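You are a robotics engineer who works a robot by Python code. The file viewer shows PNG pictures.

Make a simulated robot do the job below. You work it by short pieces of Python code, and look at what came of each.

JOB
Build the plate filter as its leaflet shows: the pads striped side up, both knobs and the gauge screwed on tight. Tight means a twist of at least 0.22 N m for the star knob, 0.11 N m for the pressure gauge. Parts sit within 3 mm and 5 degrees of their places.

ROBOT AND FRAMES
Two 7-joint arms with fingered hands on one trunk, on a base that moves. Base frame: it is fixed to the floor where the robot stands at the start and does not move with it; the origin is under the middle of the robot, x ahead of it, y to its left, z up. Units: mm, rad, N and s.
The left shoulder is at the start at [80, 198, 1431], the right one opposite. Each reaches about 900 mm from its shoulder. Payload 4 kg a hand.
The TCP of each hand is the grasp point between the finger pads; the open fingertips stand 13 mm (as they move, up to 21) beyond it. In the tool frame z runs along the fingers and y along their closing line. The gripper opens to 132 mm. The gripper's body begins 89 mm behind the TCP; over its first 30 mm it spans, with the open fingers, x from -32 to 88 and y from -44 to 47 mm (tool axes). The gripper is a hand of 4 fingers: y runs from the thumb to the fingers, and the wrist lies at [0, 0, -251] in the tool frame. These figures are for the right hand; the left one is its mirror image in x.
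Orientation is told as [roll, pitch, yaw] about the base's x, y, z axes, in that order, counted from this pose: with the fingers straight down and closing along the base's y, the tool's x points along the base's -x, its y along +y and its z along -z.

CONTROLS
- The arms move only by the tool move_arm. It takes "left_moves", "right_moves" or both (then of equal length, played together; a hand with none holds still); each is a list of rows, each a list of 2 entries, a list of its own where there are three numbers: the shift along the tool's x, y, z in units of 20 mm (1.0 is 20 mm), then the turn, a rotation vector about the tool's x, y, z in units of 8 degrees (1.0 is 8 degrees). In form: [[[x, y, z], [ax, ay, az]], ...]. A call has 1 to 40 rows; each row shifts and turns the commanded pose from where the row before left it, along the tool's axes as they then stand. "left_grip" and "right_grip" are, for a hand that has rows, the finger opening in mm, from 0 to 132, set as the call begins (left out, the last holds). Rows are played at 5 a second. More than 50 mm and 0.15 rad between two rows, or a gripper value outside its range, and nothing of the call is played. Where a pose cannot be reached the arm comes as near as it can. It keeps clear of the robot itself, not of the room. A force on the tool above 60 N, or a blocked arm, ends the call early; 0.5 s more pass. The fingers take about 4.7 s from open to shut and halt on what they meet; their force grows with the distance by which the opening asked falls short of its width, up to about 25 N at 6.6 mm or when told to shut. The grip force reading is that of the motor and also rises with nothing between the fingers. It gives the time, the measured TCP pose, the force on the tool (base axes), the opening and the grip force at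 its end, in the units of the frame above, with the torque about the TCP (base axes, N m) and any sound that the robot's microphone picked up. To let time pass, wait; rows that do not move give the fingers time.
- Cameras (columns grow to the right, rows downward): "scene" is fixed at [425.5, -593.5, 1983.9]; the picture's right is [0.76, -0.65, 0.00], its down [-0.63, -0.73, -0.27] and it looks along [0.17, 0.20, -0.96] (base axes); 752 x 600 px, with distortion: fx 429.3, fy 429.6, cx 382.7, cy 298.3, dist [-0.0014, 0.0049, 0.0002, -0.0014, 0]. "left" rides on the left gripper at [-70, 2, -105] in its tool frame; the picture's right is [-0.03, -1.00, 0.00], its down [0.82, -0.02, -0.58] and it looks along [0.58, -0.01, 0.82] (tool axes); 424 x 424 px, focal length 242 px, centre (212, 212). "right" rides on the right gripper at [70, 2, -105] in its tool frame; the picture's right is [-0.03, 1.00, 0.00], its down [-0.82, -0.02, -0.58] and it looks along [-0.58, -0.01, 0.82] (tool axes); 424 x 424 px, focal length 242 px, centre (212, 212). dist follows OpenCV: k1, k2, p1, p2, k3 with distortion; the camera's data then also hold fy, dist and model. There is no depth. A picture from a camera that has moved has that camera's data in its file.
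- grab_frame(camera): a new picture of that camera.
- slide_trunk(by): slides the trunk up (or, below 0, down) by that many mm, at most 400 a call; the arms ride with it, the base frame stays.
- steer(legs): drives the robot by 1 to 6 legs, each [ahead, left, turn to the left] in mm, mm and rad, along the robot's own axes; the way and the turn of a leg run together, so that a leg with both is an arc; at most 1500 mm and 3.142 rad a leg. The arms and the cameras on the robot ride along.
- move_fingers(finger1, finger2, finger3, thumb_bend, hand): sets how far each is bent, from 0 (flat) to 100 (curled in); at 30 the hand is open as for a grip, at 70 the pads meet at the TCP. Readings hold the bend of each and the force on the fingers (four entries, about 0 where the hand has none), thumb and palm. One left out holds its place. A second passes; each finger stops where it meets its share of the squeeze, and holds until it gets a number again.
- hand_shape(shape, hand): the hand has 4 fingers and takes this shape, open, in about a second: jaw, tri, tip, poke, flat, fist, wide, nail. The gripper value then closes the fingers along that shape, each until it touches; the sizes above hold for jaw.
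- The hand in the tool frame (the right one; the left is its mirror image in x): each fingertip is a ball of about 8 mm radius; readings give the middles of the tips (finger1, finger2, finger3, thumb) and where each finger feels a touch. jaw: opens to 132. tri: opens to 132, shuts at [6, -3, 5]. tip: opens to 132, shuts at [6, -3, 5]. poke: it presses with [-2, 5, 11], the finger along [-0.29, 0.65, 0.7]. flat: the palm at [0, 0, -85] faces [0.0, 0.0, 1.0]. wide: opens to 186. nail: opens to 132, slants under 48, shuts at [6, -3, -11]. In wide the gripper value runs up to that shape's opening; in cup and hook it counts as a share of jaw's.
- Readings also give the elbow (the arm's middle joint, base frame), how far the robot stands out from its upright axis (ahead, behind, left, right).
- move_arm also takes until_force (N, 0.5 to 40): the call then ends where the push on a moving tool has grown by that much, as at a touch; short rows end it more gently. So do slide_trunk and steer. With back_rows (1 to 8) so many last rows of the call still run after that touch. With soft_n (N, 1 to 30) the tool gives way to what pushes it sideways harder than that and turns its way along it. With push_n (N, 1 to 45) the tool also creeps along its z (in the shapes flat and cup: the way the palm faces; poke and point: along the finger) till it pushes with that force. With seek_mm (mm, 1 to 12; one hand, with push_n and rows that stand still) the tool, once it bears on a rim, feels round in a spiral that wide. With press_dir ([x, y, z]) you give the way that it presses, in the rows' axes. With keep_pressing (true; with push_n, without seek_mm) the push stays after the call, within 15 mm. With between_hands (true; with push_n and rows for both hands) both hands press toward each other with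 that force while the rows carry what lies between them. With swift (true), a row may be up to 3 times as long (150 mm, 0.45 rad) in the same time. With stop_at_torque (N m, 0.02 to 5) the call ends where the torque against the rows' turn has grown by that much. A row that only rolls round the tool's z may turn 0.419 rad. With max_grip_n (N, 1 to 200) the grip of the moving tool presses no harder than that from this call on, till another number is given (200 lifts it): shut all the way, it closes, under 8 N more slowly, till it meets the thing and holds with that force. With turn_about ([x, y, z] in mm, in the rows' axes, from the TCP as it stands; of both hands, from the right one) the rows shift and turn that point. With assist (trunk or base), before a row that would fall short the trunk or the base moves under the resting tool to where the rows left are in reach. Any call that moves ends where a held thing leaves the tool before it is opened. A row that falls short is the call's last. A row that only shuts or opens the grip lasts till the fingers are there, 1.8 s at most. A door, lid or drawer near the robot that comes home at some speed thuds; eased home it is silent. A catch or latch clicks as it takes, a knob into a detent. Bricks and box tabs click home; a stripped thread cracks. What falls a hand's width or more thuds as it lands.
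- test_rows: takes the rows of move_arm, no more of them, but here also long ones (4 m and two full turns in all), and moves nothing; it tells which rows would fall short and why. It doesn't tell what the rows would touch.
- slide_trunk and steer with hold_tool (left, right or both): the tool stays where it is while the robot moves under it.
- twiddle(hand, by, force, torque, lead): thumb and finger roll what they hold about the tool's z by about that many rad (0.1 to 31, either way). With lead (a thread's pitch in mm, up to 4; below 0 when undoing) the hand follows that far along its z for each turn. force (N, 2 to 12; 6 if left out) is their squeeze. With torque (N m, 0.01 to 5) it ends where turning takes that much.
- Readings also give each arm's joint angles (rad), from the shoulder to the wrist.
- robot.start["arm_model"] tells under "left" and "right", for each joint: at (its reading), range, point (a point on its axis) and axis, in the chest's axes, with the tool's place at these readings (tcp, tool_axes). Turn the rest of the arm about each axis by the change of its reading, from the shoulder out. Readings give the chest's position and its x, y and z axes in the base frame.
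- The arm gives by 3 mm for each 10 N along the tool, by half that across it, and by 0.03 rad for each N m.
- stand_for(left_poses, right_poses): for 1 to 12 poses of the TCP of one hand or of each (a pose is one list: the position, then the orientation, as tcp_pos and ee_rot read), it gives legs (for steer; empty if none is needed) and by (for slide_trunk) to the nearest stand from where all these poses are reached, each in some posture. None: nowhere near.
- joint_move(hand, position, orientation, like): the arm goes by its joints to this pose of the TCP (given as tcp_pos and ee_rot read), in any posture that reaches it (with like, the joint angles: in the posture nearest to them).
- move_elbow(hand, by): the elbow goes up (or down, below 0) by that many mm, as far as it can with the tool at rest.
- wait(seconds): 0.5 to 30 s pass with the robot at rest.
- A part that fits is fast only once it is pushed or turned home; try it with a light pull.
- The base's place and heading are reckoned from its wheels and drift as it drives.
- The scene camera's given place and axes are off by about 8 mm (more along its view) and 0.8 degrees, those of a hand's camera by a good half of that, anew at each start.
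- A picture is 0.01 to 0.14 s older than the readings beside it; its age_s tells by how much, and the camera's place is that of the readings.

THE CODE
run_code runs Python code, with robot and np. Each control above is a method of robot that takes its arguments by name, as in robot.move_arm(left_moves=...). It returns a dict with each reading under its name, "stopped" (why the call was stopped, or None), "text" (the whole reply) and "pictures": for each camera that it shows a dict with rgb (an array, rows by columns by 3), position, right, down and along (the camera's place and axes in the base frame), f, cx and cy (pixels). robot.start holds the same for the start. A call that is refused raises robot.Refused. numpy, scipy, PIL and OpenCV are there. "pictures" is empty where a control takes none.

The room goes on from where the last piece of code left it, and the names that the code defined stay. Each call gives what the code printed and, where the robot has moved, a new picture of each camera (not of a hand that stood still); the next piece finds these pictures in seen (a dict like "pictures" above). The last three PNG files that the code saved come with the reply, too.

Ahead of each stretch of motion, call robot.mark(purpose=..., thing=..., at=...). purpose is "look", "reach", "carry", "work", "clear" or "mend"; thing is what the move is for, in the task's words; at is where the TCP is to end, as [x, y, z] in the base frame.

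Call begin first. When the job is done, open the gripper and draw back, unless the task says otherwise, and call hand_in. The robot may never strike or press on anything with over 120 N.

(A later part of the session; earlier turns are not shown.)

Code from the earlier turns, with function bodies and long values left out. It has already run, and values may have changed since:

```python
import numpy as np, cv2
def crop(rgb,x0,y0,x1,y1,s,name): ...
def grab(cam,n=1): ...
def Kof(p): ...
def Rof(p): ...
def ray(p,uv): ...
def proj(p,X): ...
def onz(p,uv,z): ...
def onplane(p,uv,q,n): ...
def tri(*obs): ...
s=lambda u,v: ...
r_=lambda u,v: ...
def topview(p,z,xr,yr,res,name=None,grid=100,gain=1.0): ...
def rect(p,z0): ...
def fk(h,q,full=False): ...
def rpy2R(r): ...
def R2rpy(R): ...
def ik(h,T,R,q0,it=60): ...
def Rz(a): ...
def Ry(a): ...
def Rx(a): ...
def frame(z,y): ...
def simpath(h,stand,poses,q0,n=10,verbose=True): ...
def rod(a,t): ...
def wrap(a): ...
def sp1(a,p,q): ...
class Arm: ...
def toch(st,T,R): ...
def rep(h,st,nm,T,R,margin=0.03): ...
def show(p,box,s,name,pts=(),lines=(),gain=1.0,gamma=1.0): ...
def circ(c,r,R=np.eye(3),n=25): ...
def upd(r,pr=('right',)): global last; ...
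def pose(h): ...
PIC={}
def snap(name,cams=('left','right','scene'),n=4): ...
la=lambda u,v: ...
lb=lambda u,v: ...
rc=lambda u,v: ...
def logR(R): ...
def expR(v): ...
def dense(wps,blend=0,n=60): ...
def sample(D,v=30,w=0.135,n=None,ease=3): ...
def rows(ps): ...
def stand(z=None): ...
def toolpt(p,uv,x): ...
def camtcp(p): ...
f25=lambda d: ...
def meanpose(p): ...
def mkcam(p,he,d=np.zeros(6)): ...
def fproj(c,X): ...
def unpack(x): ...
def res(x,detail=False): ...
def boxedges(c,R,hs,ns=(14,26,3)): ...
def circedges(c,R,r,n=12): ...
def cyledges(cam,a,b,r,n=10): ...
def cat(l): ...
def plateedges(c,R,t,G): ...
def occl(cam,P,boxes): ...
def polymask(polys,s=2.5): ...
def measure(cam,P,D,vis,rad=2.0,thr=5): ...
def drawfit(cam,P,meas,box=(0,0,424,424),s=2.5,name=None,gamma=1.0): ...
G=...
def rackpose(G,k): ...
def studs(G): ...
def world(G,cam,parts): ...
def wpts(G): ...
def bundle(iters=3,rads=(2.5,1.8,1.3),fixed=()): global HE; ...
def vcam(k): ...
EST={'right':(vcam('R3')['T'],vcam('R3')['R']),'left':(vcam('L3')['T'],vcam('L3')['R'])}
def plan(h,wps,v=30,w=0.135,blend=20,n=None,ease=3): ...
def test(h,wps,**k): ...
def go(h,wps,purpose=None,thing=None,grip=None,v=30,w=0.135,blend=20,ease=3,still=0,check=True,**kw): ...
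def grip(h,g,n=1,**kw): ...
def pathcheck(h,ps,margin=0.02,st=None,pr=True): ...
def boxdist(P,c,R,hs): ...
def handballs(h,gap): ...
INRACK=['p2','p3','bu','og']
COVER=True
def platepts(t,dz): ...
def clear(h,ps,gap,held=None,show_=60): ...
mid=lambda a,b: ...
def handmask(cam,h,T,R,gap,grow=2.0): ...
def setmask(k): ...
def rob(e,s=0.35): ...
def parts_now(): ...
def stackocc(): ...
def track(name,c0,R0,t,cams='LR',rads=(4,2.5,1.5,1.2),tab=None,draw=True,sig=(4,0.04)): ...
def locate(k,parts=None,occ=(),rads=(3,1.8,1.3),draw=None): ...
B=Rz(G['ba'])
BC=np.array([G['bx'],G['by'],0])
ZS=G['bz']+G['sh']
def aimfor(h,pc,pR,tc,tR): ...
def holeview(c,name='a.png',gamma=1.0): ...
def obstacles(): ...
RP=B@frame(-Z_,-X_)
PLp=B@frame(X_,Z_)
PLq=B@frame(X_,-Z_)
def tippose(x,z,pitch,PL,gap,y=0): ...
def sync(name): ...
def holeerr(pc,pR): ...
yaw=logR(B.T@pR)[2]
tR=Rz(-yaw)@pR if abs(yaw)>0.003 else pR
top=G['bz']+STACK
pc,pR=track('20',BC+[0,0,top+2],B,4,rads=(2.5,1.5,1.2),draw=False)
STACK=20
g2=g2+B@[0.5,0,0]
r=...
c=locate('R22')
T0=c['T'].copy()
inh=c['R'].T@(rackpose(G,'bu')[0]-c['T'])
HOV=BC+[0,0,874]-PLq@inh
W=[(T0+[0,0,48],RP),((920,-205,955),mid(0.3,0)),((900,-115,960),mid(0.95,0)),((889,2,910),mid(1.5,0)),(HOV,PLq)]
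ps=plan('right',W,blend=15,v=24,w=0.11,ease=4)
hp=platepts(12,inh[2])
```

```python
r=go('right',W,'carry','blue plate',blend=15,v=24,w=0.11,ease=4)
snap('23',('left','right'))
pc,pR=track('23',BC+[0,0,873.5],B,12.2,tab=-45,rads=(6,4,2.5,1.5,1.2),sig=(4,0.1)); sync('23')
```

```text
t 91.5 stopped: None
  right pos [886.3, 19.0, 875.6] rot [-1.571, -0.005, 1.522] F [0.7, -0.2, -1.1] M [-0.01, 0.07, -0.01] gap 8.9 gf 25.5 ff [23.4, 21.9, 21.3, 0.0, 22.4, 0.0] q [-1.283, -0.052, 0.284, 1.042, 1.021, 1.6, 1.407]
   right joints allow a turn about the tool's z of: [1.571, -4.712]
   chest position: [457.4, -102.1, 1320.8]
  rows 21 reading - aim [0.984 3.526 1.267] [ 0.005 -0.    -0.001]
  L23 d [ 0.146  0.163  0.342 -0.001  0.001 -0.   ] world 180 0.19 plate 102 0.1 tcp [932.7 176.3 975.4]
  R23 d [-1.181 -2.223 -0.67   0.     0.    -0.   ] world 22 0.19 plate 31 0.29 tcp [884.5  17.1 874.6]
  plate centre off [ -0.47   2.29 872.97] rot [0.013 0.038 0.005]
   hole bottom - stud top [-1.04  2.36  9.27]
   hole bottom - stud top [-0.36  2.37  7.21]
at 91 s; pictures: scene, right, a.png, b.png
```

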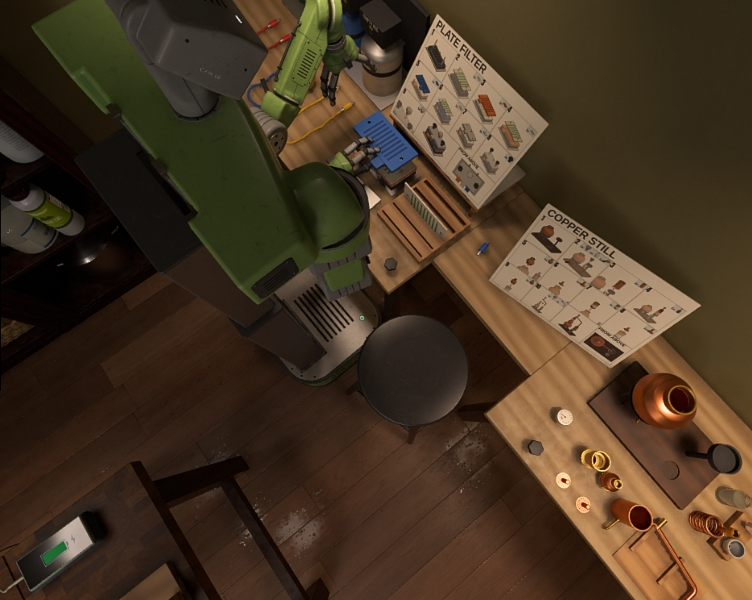

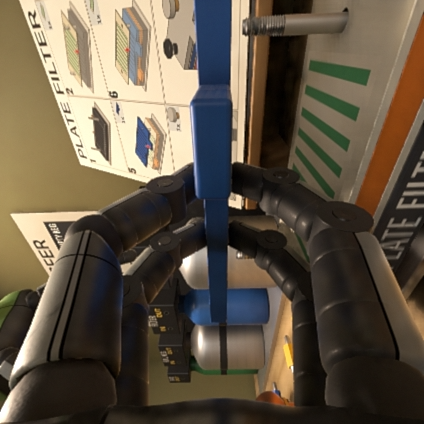

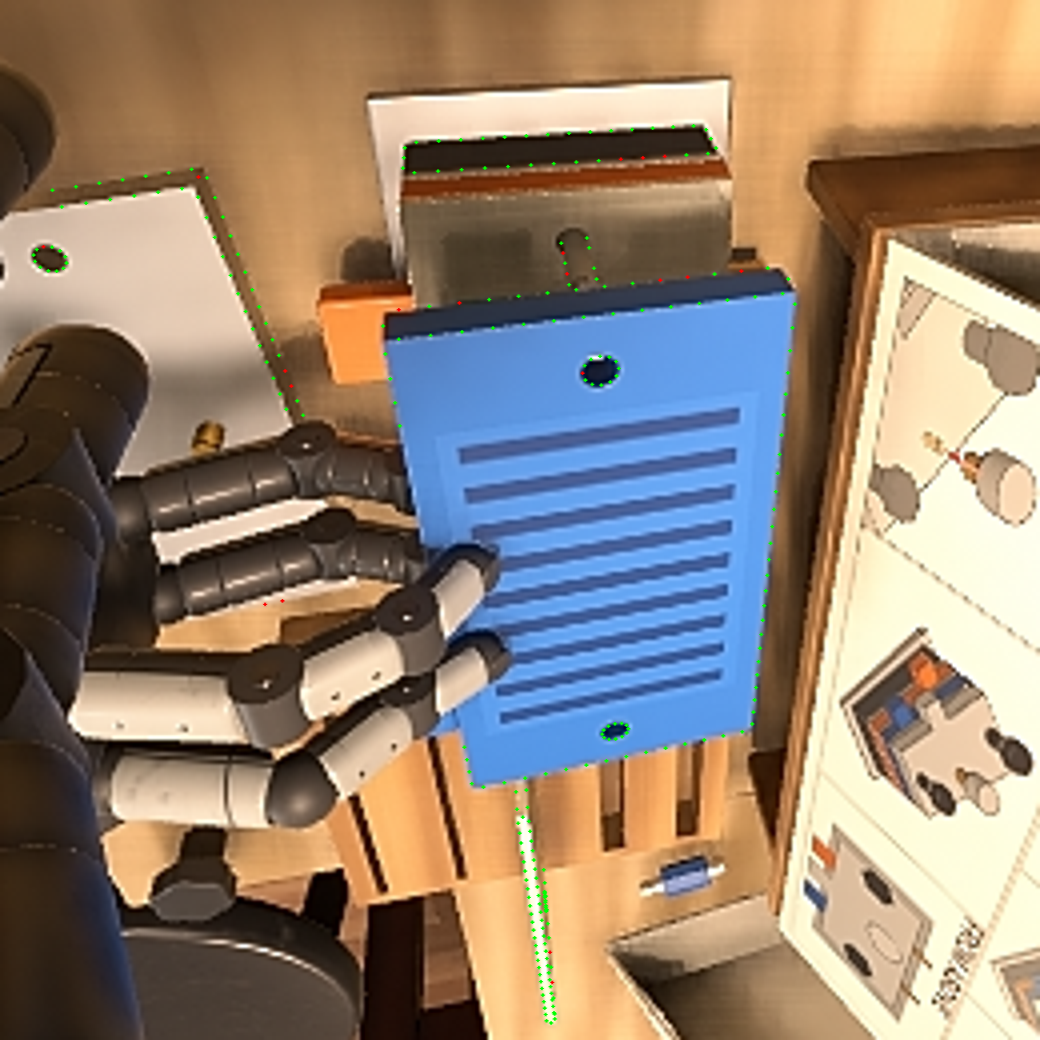

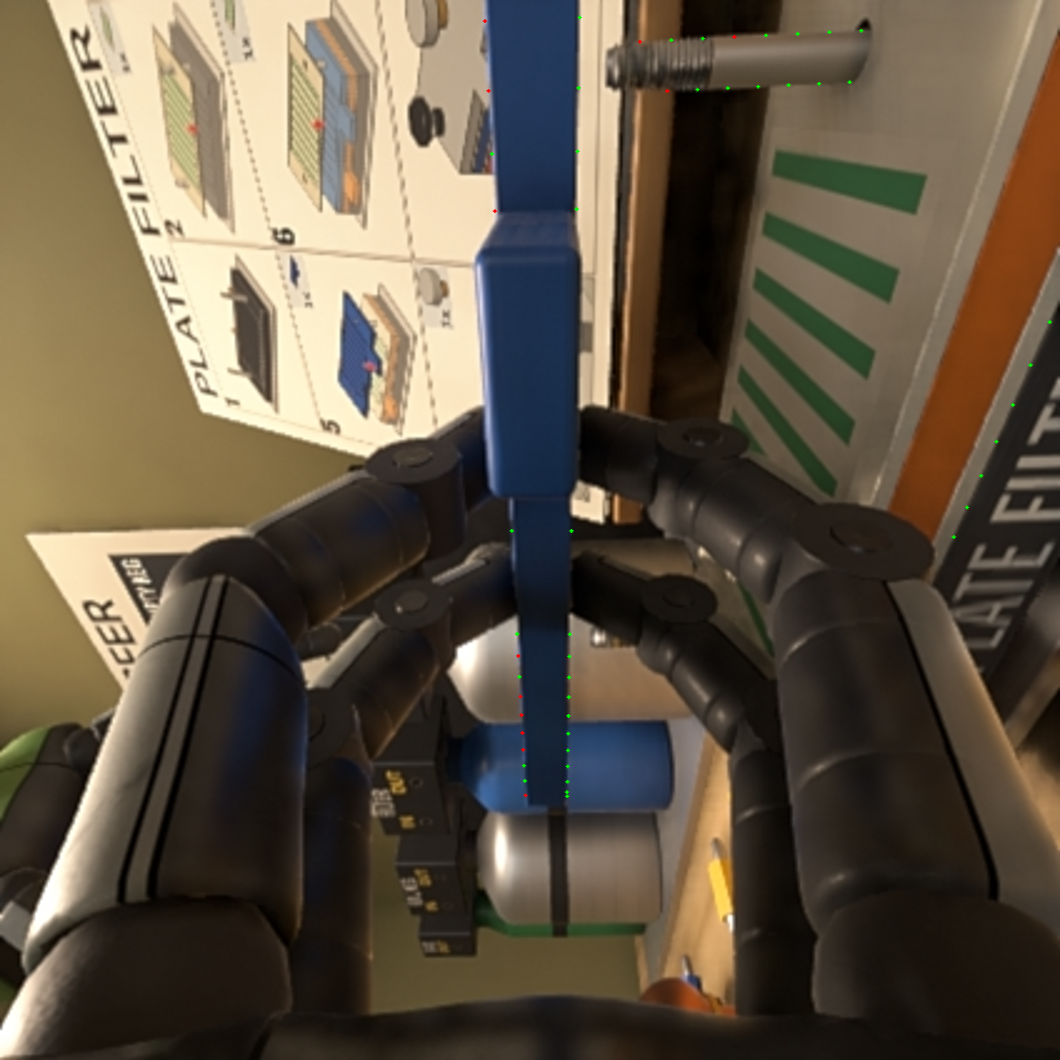

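```python
tR=B@Ry(0.018)
r=go('right',[aimfor('right',pc,pR,BC+[0,0,ZS+8.3],tR)],'carry','blue plate',v=4,ease=2,until_force=3)
snap('24',('left','right'))
pc,pR=track('24',BC+[0,0,ZS+8.3],tR,12.2,tab=-45,draw=False); sync('24')
assert holeerr(pc,pR)<1.5
yaw=logR(B.T@pR)[2]; tR=Rz(-yaw)@pR if abs(yaw)>0.003 else pR
r=go('right',[aimfor('right',pc,pR,BC+[0,0,ZS+7],tR),aimfor('right',pc,pR,BC+[0,0,851],tR)],'carry','blue plate',v=2.5,ease=4,blend=0,until_force=3)
snap('25',('left','right'))
pc,pR=track('25',BC+[0,0,pose('right')[0][2]-1],tR,12.2,tab=-45,draw=False); sync('25')
top=G['bz']+STACK
W=[tippose(-42,top+20,0.13,PLq,20,0),tippose(-48,top+14,0.28,PLq,20,1),tippose(-57,top+10,0.35,PLq,20,1.5),tippose(-68,top+13,0.44,PLq,20,1.5)]
clear('right',plan('right',W,v=6,w=0.06,blend=5),20,None,20)
```

```text
t 92.8 stopped: None
  right pos [888.0, 15.7, 868.6] rot [-1.59, 0.011, 1.517] F [-0.4, 0.3, -1.1] M [0.01, 0.07, 0.01] gap 8.9 gf 25.1 ff [23.5, 21.9, 21.3, 0.1, 22.5, 0.0] q [-1.279, -0.026, 0.258, 1.0, 0.988, 1.616, 1.429]
   right joints allow a turn about the tool's z of: [1.571, -4.712]
   chest position: [457.3, -102.2, 1320.8]
  rows 4 reading - aim [3.183 0.671 0.911] [-0.003  0.001 -0.002]
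  L24 d [-0.007  0.032  0.344  0.     0.001  0.   ] world 186 0.16 plate 102 0.15 tcp [932.5 176.1 975.4]
  R24 d [-0.941 -1.109 -0.414 -0.001  0.    -0.   ] world 19 0.29 plate 30 0.3 tcp [886.4  14.7 868.2]
  plate centre off [  0.3   -0.25 867.51] rot [ 0.002  0.015 -0.   ]
   hole bottom - stud top [ 0.21 -0.24  2.93]
   hole bottom - stud top [ 0.2  -0.24  2.62]
t 95.6 stopped: stopped in row 11 (right hand): the force on the tool changed by as much as was asked; the commanded pose now lies on the row's line, as far along as the tool got
  right pos [886.9, 15.4, 852.8] rot [-1.59, 0.013, 1.516] F [-0.3, 1.2, -2.3] M [0.04, 0.12, 0.03] gap 8.9 gf 25.2 ff [23.2, 23.1, 21.5, 0.1, 23.0, 0.1] q [-1.278, 0.021, 0.218, 0.934, 0.972, 1.623, 1.489]
   right joints allow a turn about the tool's z of: [1.396, -4.712]
   chest position: [457.2, -102.1, 1320.8]
   stopped in row 11 (right hand): the force on the tool changed by as much as was asked; the commanded pose now lies on the row's line, as far along as the tool got
  rows 11 reading - aim [0.738 0.479 1.121] [-0.002  0.    -0.002]
  L25 d [ 0.013 -0.168 -0.086  0.     0.001  0.001] world 179 0.19 plate 102 0.18 tcp [932.6 175.9 975. ]
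  R25 d [ 0.34  -0.807 -0.894  0.     0.    -0.001] world 23 0.2 plate 33 0.21 tcp [886.3  15.  851.6]
  plate centre off [  0.62  -0.08 850.82] rot [-0.004  0.022  0.001]
   hole bottom - stud top [  0.41  -0.11 -14.23]
   hole bottom - stud top [  0.57  -0.11 -13.61]
  clear ('hand', 'base') (np.float64(2.2), array([886.,  15., 852.]))
  clear ('hand', 'nip') (np.float64(18.8), array([886.,  15., 852.]))
  clear ('hand', 'ogtab') (np.float64(3.4), array([886.,  15., 851.]))
at 96 s; pictures: scene, right
```

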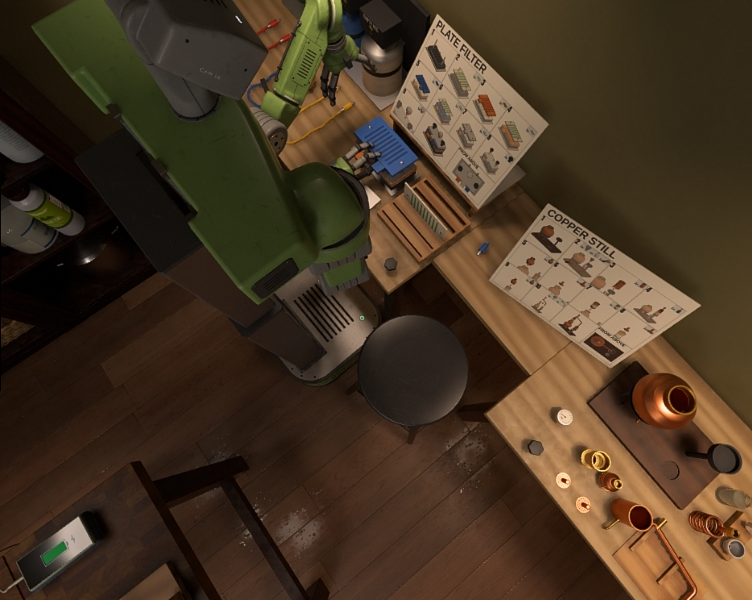

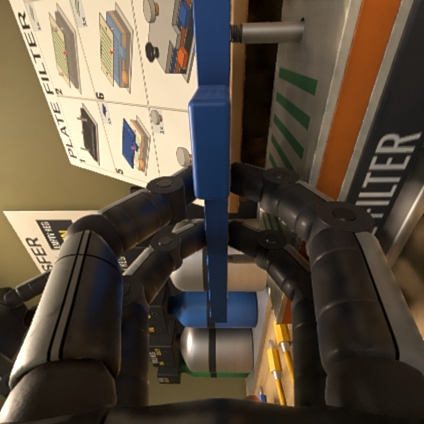

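```python
W=[tippose(-42,top+20,0.13,PLq,19,0),tippose(-48,top+14,0.28,PLq,19,0.5),tippose(-57,top+10,0.35,PLq,19,1.5),tippose(-68,top+13,0.44,PLq,19,1.5)]
robot.mark(purpose='carry',thing='blue plate',at=[round(float(a),1) for a in W[-1][0]])
r=grip('right',19,1)
r=go('right',W,v=6,w=0.06,blend=5,until_force=4)
snap('26',('left','right'))
pc,pR=track('26',BC+[0,0,top+6],B,12.2,tab=-45,rads=(2.5,1.5,1.2)); sync('26')
```

```text
t 96.8 stopped: None
  right pos [887.2, 15.0, 852.8] rot [-1.592, 0.01, 1.517] F [-0.2, -0.7, 0.2] M [-0.01, 0.01, -0.01] gap 19.7 gf 0.1 ff [0.2, 0.1, 0.0, 0.0, 0.0, 0.0] q [-1.278, 0.023, 0.216, 0.932, 0.969, 1.623, 1.491]
   right joints allow a turn about the tool's z of: [1.396, -4.712]
   chest position: [457.2, -102.1, 1320.8]
  tips [[18.0, 16.8, 4.3], [-17.6, 15.9, 3.6], [-18.6, -15.0, 4.1], [18.6, -15.2, 4.2]]
t 99.7 stopped: None
  right pos [866.5, 19.1, 841.0] rot [-1.133, -0.002, 1.528] F [0.4, -0.1, -0.3] M [0.0, -0.01, 0.02] gap 18.5 gf 0.0 ff [0.0, 0.0, 0.0, 0.1, 0.0, 0.0] q [-1.269, -0.202, 0.461, 1.246, 1.548, 1.557, 1.065]
   right joints allow a turn about the tool's z of: [1.92, -4.363]
   chest position: [457.1, -102.2, 1320.8]
  rows 11 reading - aim [0.851 0.763 0.276] [ 0.002 -0.002  0.005]
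  L26 d [ 0.002 -0.095 -0.2   -0.     0.001  0.   ] world 224 0.2 plate 111 0.18 tcp [932.4 176.  974.9]
  R26 d [ 0.268 -0.496  0.179  0.     0.    -0.   ] world 23 0.25 plate 68 0.12 tcp [866.3  19.1 840.9]
  plate centre off [ -0.51   0.11 816.22] rot [ 0.004 -0.004  0.004]
   hole bottom - stud top [ -0.76   0.13 -48.23]
   hole bottom - stud top [ -0.2    0.14 -48.81]
at 100 s; pictures: scene, right, a.png, b.png
```

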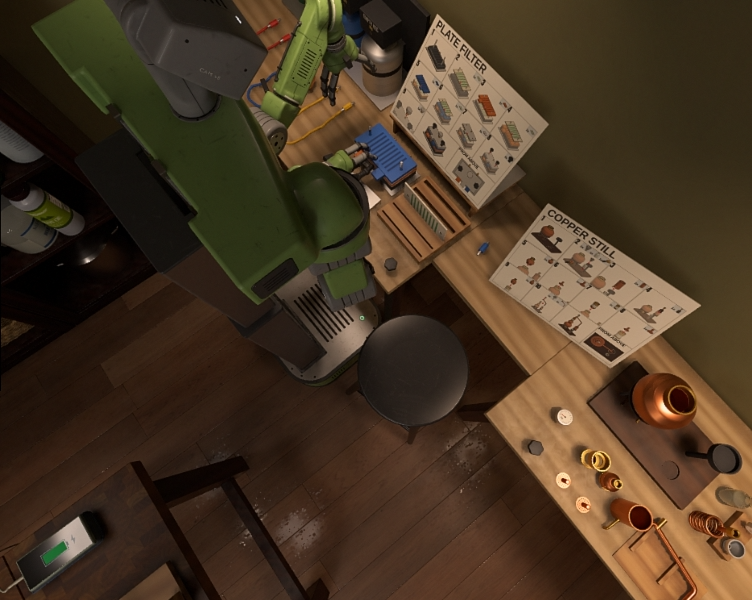

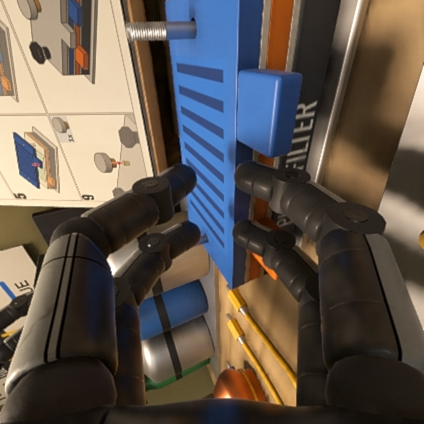

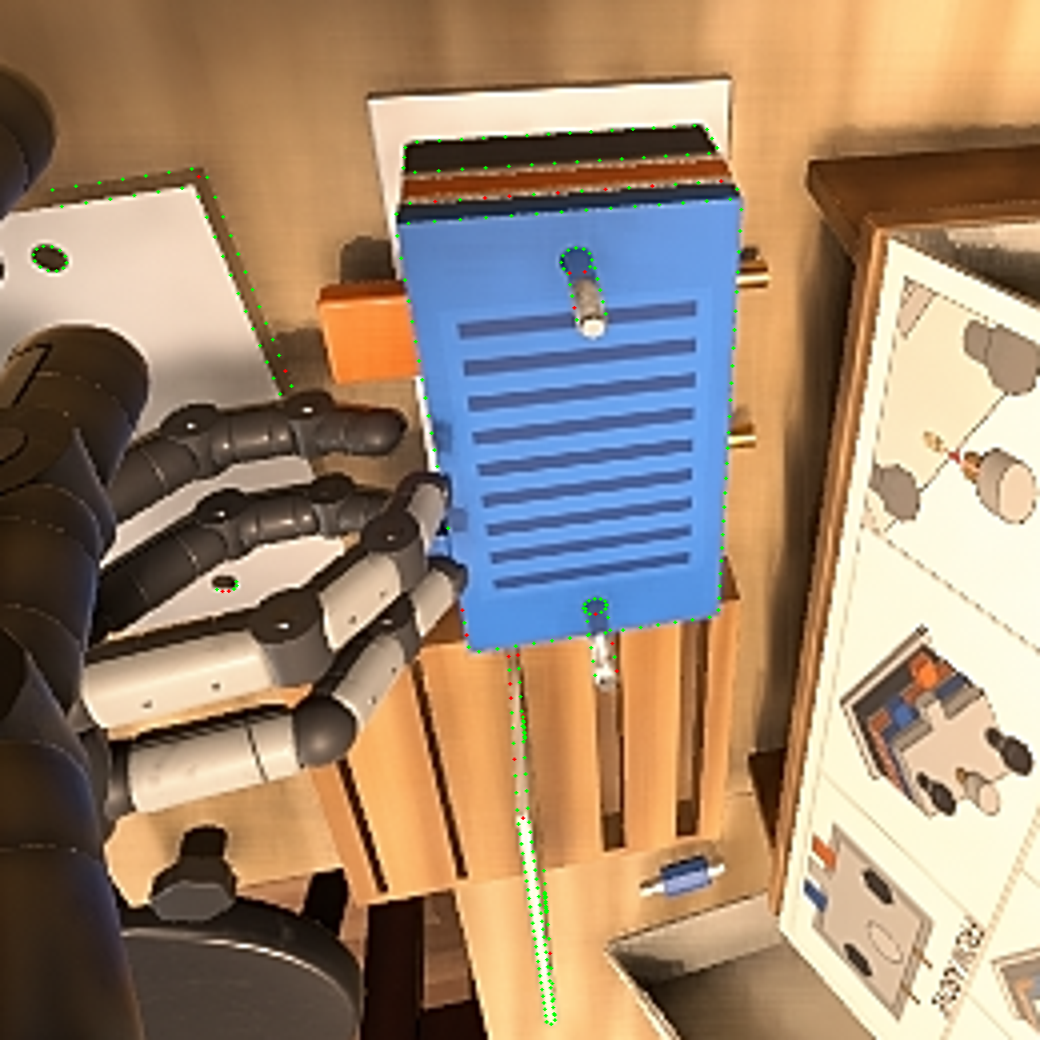

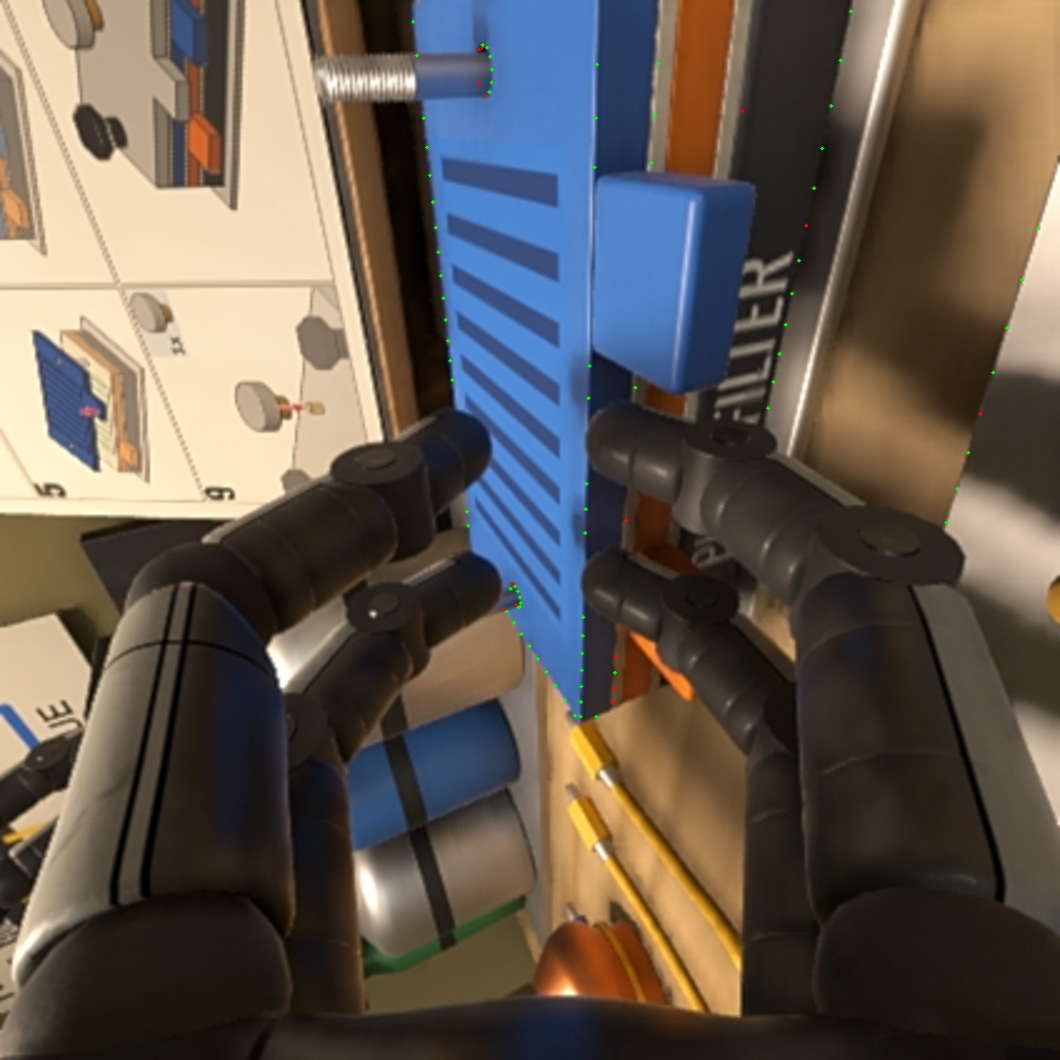

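```python
STACK=32
EXTRA=[(pc*[1,1,0]+[0,0,G['bz']+26.2],Rz(G['ba']+0.003),12.2)]
_world=world
def world(G,cam,parts):
    P,Dd,bx=_world(G,cam,parts)
    if 'extra' in parts:
        l=[(P,Dd)]+[boxedges(c,R,(G['W']/2,G['L']/2,t/2)) for c,R,t in EXTRA]; P,Dd=cat(l); bx=bx+[(c,R,(G['W']/2,G['L']/2,t/2)) for c,R,t in EXTRA]
        bx+=[(BC+B@[-63.6,y,G['bz']+z],B,np.array([15,16,6])) for y,z in((45,10),(-45,26))]
    return P,Dd,bx
def parts_now(): return ('base','stud','extra')+(('cover',) if COVER else ())+tuple(INRACK)
def stackocc(): return [(np.array([G['bx'],G['by'],G['bz']+STACK/2]),Rz(G['ba']),(G['W']/2-1,G['L']/2-1,STACK/2))]
g2=rackpose(G,'p3')[0]*[1,1,0]+B@[0,-5,0]
W=[((858,14,880),mid(0.95,0)),((868,-105,922),mid(0.45,0)),(g2+[0,0,908],RP),(g2+[0,0,886],RP)]
ps=plan('right',W,blend=20); clear('right',ps,19,None,25)
r=go('right',W,'reach','filter pad',grip=14)
snap('27',('right',)); c=locate('R27'); EST['right']=(c['T'],c['R']); print(g2)
assert np.linalg.norm((c['T']-g2)[:2])<4
r=go('right',[(g2+[0,0,861.5],RP)],'reach','filter pad',v=8,until_force=4)
if r['stopped'] is None: r=grip('right',0,2)
snap('28',('right',)); c=locate('R28'); EST['right']=(c['T'],c['R']); T0=c['T'].copy()
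inh=c['R'].T@(rackpose(G,'p3')[0]-c['T']); print(inh); INRACK.remove('p3')
PL4=B@Ry(0.04)@B.T@PLp
HOV=BC+[0,0,868]-PL4@inh
W=[(T0+[0,0,45],RP),((862,-180,945),mid(0.36,0.1)),((835,-65,980),Rz(0.12)@mid(1.05,np.pi/2)),((850,0,955),Rz(0.12)@mid(1.42,0.82*np.pi)),((882,18,902),PL4),(HOV,PL4)]
ps=plan('right',W,blend=12,ease=4); clear('right',ps[3:],4,platepts(4,inh[2]),40); print(test('right',W,blend=12,ease=4)[:200],[p[0].round(1) for p in ps[:6]])
```

```text
clear ('hand', 'base') (np.float64(9.3), array([866.,  19., 841.]))
  clear ('hand', 'ogtab') (np.float64(8.8), array([866.,  19., 841.]))
  clear ('hand', 'butab') (np.float64(4.9), array([866.,  19., 841.]))
  clear ('hand', 'p3') (np.float64(15.0), array([ 884., -224.,  888.]))
t 102.7 stopped: None
  right pos [884.3, -224.9, 887.2] rot [-0.001, 0.0, 1.517] F [-0.1, 0.5, 0.0] M [-0.01, 0.01, -0.01] gap 13.0 gf 0.1 ff [0.0, 0.0, 0.0, 0.0, 0.1, 0.0] q [-0.222, -0.483, 1.173, 1.236, 2.164, 2.491, -0.703]
   right joints allow a turn about the tool's z of: [4.014, -2.443]
   chest position: [457.3, -103.6, 1321.6]
  rows 13 reading - aim [ 0.259 -0.956  1.2  ] [-0.    -0.001 -0.006]
  R27 d [-0.81   0.161  0.069 -0.001  0.001  0.   ] 206 0.24 tcp [ 882.5 -224.5  887.1] [ 0.001 -0.     1.518]
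[ 884.041 -223.944    0.   ]
t 104.4 stopped: None
  right pos [883.5, -223.8, 859.4] rot [-0.003, 0.0, 1.517] F [-0.2, 0.4, 0.8] M [0.0, 0.05, 0.01] gap 13.0 gf 0.0 ff [0.1, 0.1, 0.0, 0.0, 0.0, 0.0] q [-0.222, -0.45, 1.07, 1.26, 2.236, 2.395, -0.632]
   right joints allow a turn about the tool's z of: [4.014, -2.618]
   chest position: [457.5, -103.6, 1321.6]
  rows 6 reading - aim [-0.541  0.144 -2.1  ] [-0.    -0.003 -0.006]
t 105.8 stopped: None
  right pos [883.4, -224.0, 859.3] rot [-0.003, 0.001, 1.519] F [-0.4, -0.1, -0.3] M [-0.04, 0.0, 0.07] gap 0.1 gf 24.7 ff [23.2, 23.4, 20.8, 0.1, 25.9, 0.1] q [-0.222, -0.452, 1.07, 1.26, 2.234, 2.395, -0.634]
   right joints allow a turn about the tool's z of: [4.014, -2.618]
   chest position: [457.5, -103.7, 1321.6]
  tips [[17.7, 7.4, 4.2], [-18.0, 7.1, 5.1], [-18.1, -6.0, 4.7], [18.1, -6.2, 5.5]]
  R28 d [ 0.682 -1.339  0.682  0.001  0.002  0.002] 184 0.22 tcp [ 883.4 -224.7  860.2] [-0.    -0.     1.521]
[-5.76  -0.542 43.677]
  clear ('hand', 'butab') (np.float64(12.8), array([887.,  21., 871.]))
  clear ('hand', 'base') (np.float64(16.2), array([887.,  21., 871.]))
  clear ('hand', 'ogtab') (np.float64(20.2), array([887.,  21., 871.]))
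  clear ('held', 'rack') (np.float64(15.1), array([ 883., -224.,  897.]))
  clear ('held', 'base') (np.float64(22.8), array([ 853., -141.,  957.]))
  clear ('held', 'studR') (np.float64(9.6), array([887.,  21., 871.]))
  clear ('held', 'butab') (np.float64(30.8), array([842., -96., 971.]))
  clear ('held', 'lefthand') (np.float64(40.0), array([871.,  12., 919.]))
  clear ('held', 'studL') (np.float64(9.6), array([887.,  21., 871.]))
every row is in reach
right fingertips at the last pose, as now bent (base frame): [[894.0, 40.0, 877.0], [892.0, 4.0, 877.0], [891.0, 4.0, 864.0], [894.0, 40.0, 864.0]] [array([ 883.4, -224.7,  860.2]), array([ 883.4, -224.7,  865.3]), array([ 883.4, -224.7,  877.7]), array([ 883.3, -224.4,  897.4]), array([ 877.5, -212.2,  916.3]), array([ 869.9, -196.5,  930.3])]
at 106 s; pictures: scene, right
```

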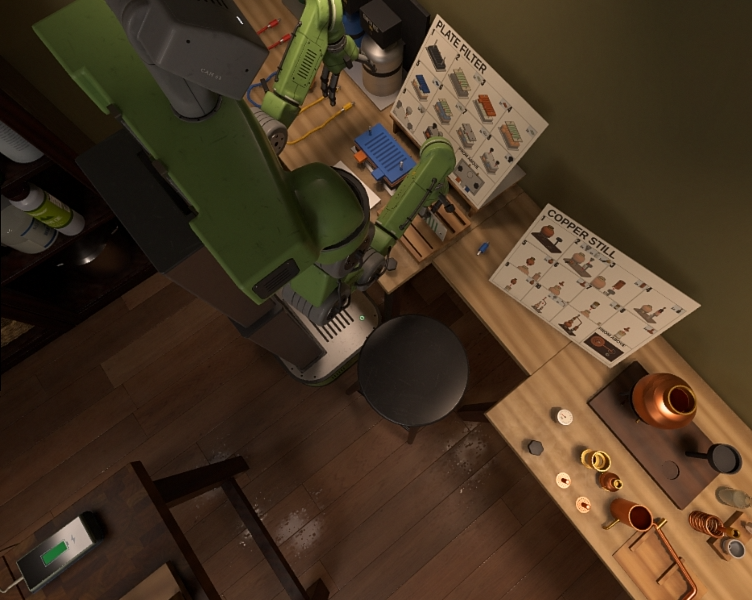

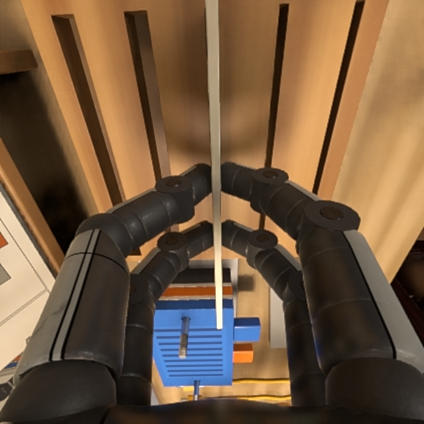

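```python
W=[(T0+[0,0,48],RP),((860,-192,955),mid(0.36,0.1)),((830,-70,982),Rz(0.12)@mid(1.05,np.pi/2)),((850,0,955),Rz(0.12)@mid(1.42,0.82*np.pi)),((882,18,902),PL4),(HOV,PL4)]
ps=plan('right',W,blend=12,ease=4); hp=platepts(4,inh[2]); hp[:,0]+=inh[0]; clear('right',ps[4:-4],4,hp,45)
r=go('right',W,'carry','filter pad',blend=12,ease=4)
snap('29',('left','right'))
pc,pR=track('29',BC+[0,0,868],B@Ry(0.04),4); sync('29')
```

```text
clear ('held', 'rack') (np.float64(36.9), array([ 878., -217.,  920.]))
  clear ('held', 'base') (np.float64(24.7), array([834., -57., 977.]))
  clear ('held', 'studR') (np.float64(16.7), array([843., -24., 964.]))
  clear ('held', 'butab') (np.float64(34.2), array([835., -90., 978.]))
t 113.1 stopped: None
  right pos [887.6, 22.7, 869.0] rot [1.534, -0.001, -1.618] F [1.0, -0.5, -0.4] M [-0.05, 0.02, 0.0] gap 0.1 gf 24.8 ff [25.1, 22.9, 21.9, 0.1, 26.3, 0.0] q [-1.281, -0.18, 0.686, 0.668, 1.04, 1.587, -1.641]
   right joints allow a turn about the tool's z of: [4.712, -1.571]
   chest position: [457.8, -103.5, 1324.3]
  rows 34 reading - aim [ 0.324  1.125 -1.288] [-0.001 -0.003  0.   ]
  L29 d [ 0.454 -0.995 -0.85  -0.     0.001  0.001] world 132 0.2 plate 103 0.19 tcp [932.5 175.9 974.5]
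  R29 d [ 1.28   0.955  0.556  0.001  0.    -0.   ] world 52 0.2 plate 104 0.13 tcp [887.9  23.7 870.1]
  plate centre off [ -0.16   2.05 867.33] rot [ 0.026  0.044 -0.005]
   hole bottom - stud top [0.2  2.07 8.7 ]
   hole bottom - stud top [-0.7   2.12  4.69]
at 113 s; pictures: scene, right, a.png, b.png
```

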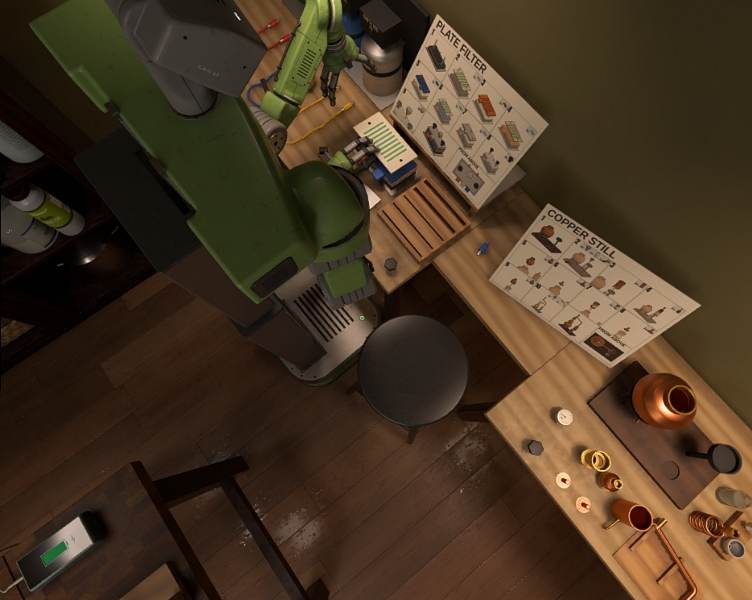

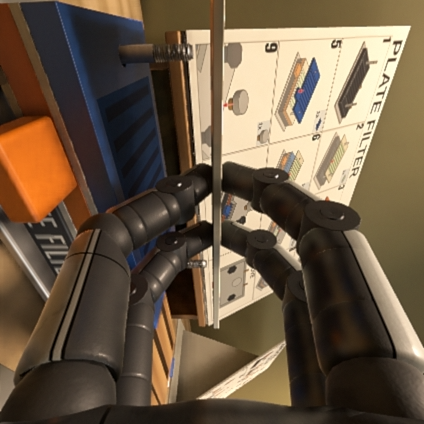

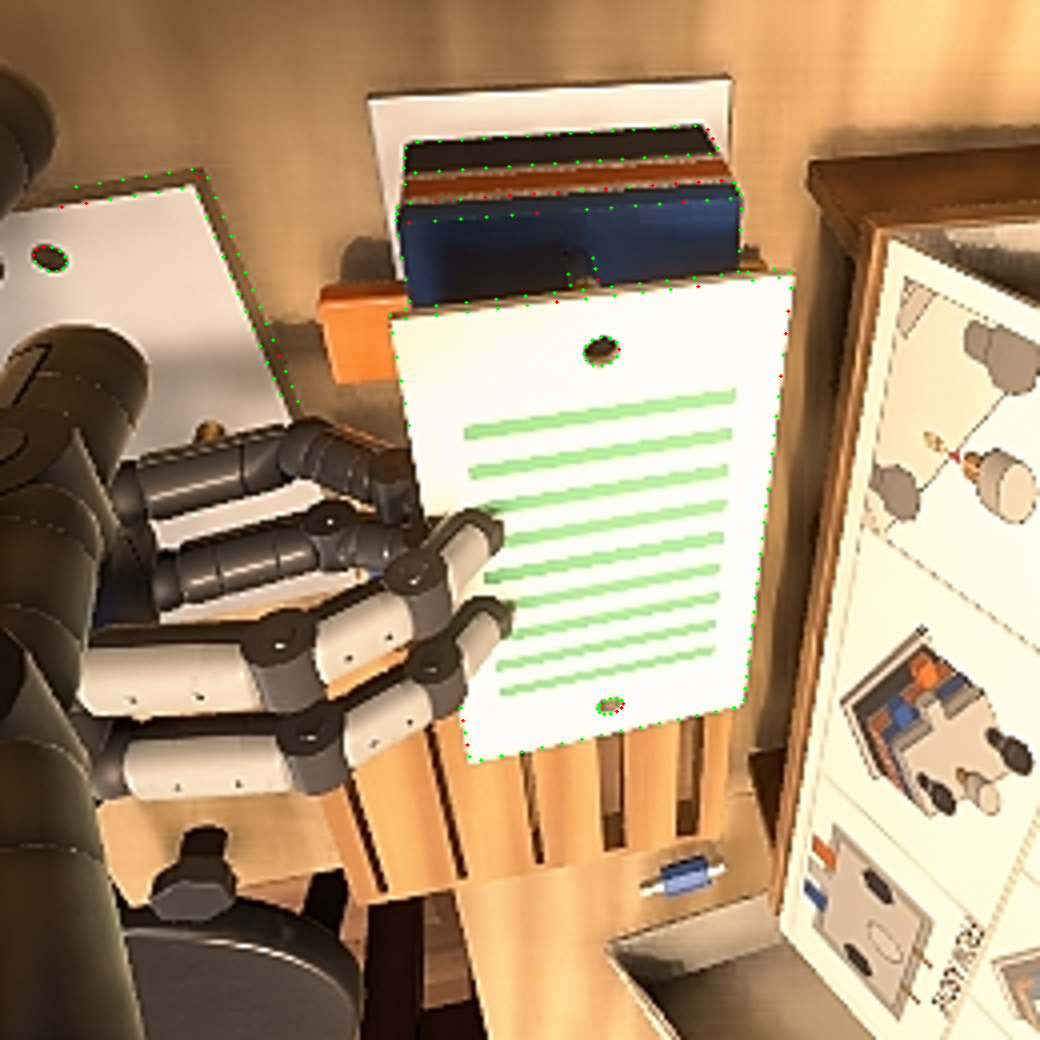

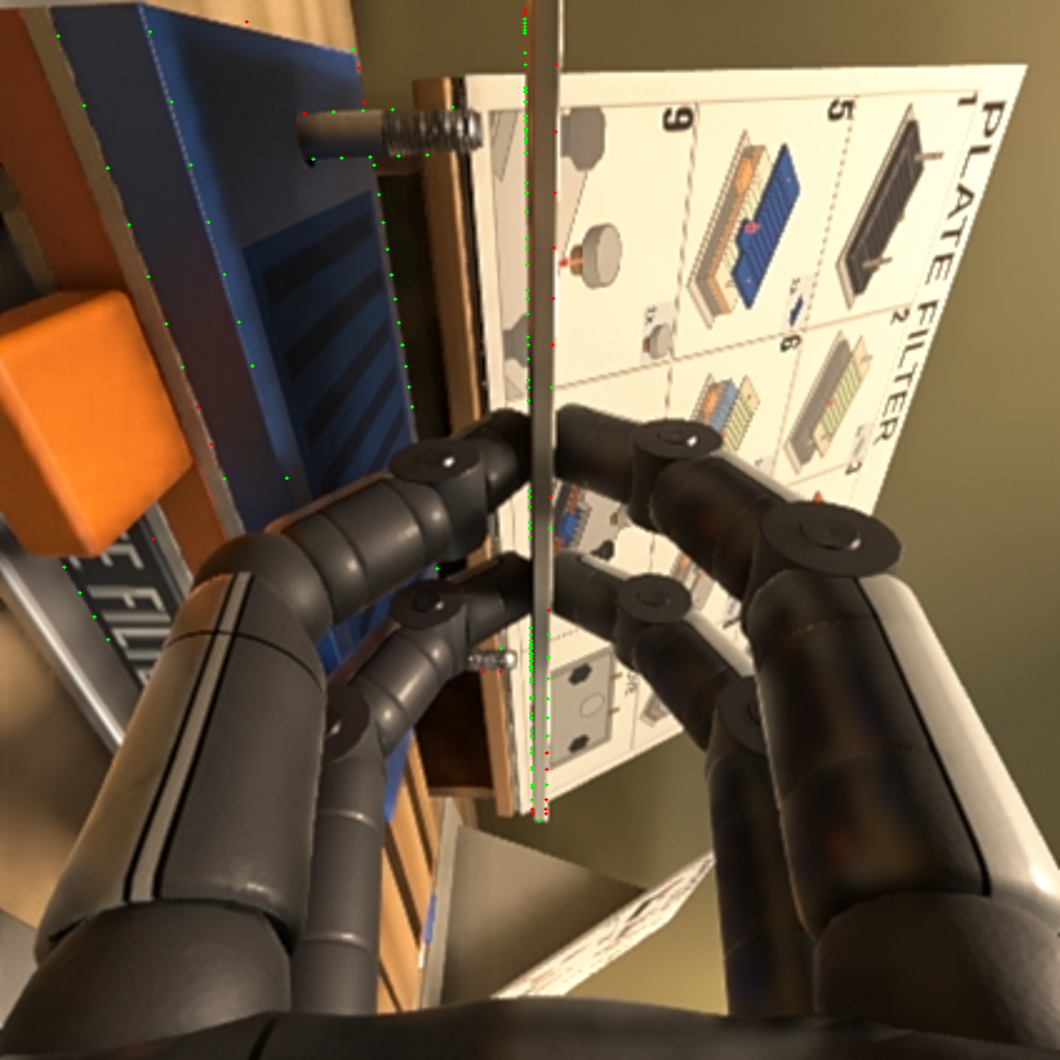

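```python
tR=B@Ry(0.045)
r=go('right',[aimfor('right',pc,pR,BC+[0,0,ZS+4.2],tR)],'carry','filter pad',v=4,ease=2,until_force=3)
snap('30',('left','right'))
pc,pR=track('30',BC+[0,0,ZS+4],tR,4,draw=False); sync('30')
assert holeerr(pc,pR)<1.5
yaw=logR(B.T@pR)[2]; tR=Rz(-yaw)@pR if abs(yaw)>0.003 else pR
tR2=tR@Ry(0.055)
r=go('right',[aimfor('right',pc,pR,BC+[0,0,ZS+3],tR),aimfor('right',pc,pR,BC+[0,0,ZS-2],tR),aimfor('right',pc,pR,BC+[0,0,851.5],tR2)],'carry','filter pad',v=2,w=0.02,ease=3,blend=0,until_force=3)
snap('31',('left','right'))
pc,pR=track('31',BC+[0,0,pose('right')[0][2]-4],tR2,4); sync('31')
top=G['bz']+STACK
W=[tippose(-42,top+20,0.19,PLp,13,6),tippose(-48,top+14,0.30,PLp,13,6),tippose(-57,top+10,0.37,PLp,13,6),tippose(-68,top+13,0.46,PLp,13,6)]
clear('right',plan('right',W,v=6,w=0.06,blend=5),13,None,20)
```

```text
t 114.1 stopped: None
  right pos [887.1, 21.6, 866.0] rot [1.534, -0.032, -1.611] F [1.0, 0.5, -0.3] M [0.01, 0.03, 0.0] gap 0.1 gf 24.9 ff [25.1, 22.7, 21.5, 0.0, 26.3, 0.1] q [-1.278, -0.185, 0.684, 0.665, 1.037, 1.58, -1.656]
   right joints allow a turn about the tool's z of: [4.712, -1.571]
   chest position: [457.9, -103.5, 1324.3]
  rows 3 reading - aim [-0.779  0.145  0.548] [-0.006 -0.002  0.001]
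  L30 d [ 0.448 -0.958 -0.626 -0.     0.001  0.001] world 132 0.2 plate 99 0.22 tcp [932.7 176.  974.7]
  R30 d [1.309 0.419 0.009 0.    0.001 0.   ] world 55 0.3 plate 99 0.1 tcp [887.3  21.1 866.1]
  plate centre off [  0.17  -0.24 863.55] rot [-0.003  0.042  0.001]
   hole bottom - stud top [ 0.02 -0.25  2.68]
   hole bottom - stud top [ 0.15 -0.25  3.15]
t 116.2 stopped: None
  right pos [886.6, 21.3, 857.2] rot [1.483, -0.027, -1.611] F [0.3, 0.4, -0.6] M [-0.02, 0.04, 0.04] gap 0.1 gf 25.3 ff [26.2, 22.6, 21.3, 0.1, 27.7, 0.1] q [-1.276, -0.194, 0.696, 0.67, 1.098, 1.552, -1.663]
   right joints allow a turn about the tool's z of: [4.712, -1.571]
   chest position: [457.8, -103.7, 1324.3]
  rows 9 reading - aim [-0.723 -0.073  0.701] [ 0.004 -0.005 -0.001]
  L31 d [ 0.45  -0.278 -0.517 -0.002  0.     0.002] world 125 0.19 plate 101 0.24 tcp [932.6 176.5 974.8]
  R31 d [ 1.419  0.69   0.407  0.001 -0.001  0.   ] world 60 0.21 plate 91 0.27 tcp [887.7  21.6 857.2]
  plate centre off [ -0.45   0.9  853.19] rot [-0.003  0.091  0.002]
   hole bottom - stud top [-0.76  0.9  -7.65]
   hole bottom - stud top [-0.5   0.9  -7.24]
  clear ('hand', 'base') (np.float64(1.7), array([888.,  22., 857.]))
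  clear ('hand', 'ogtab') (np.float64(8.5), array([888.,  22., 857.]))
  clear ('hand', 'butab') (np.float64(5.4), array([888.,  22., 857.]))
at 116 s; pictures: scene, right, a.png, b.png
```

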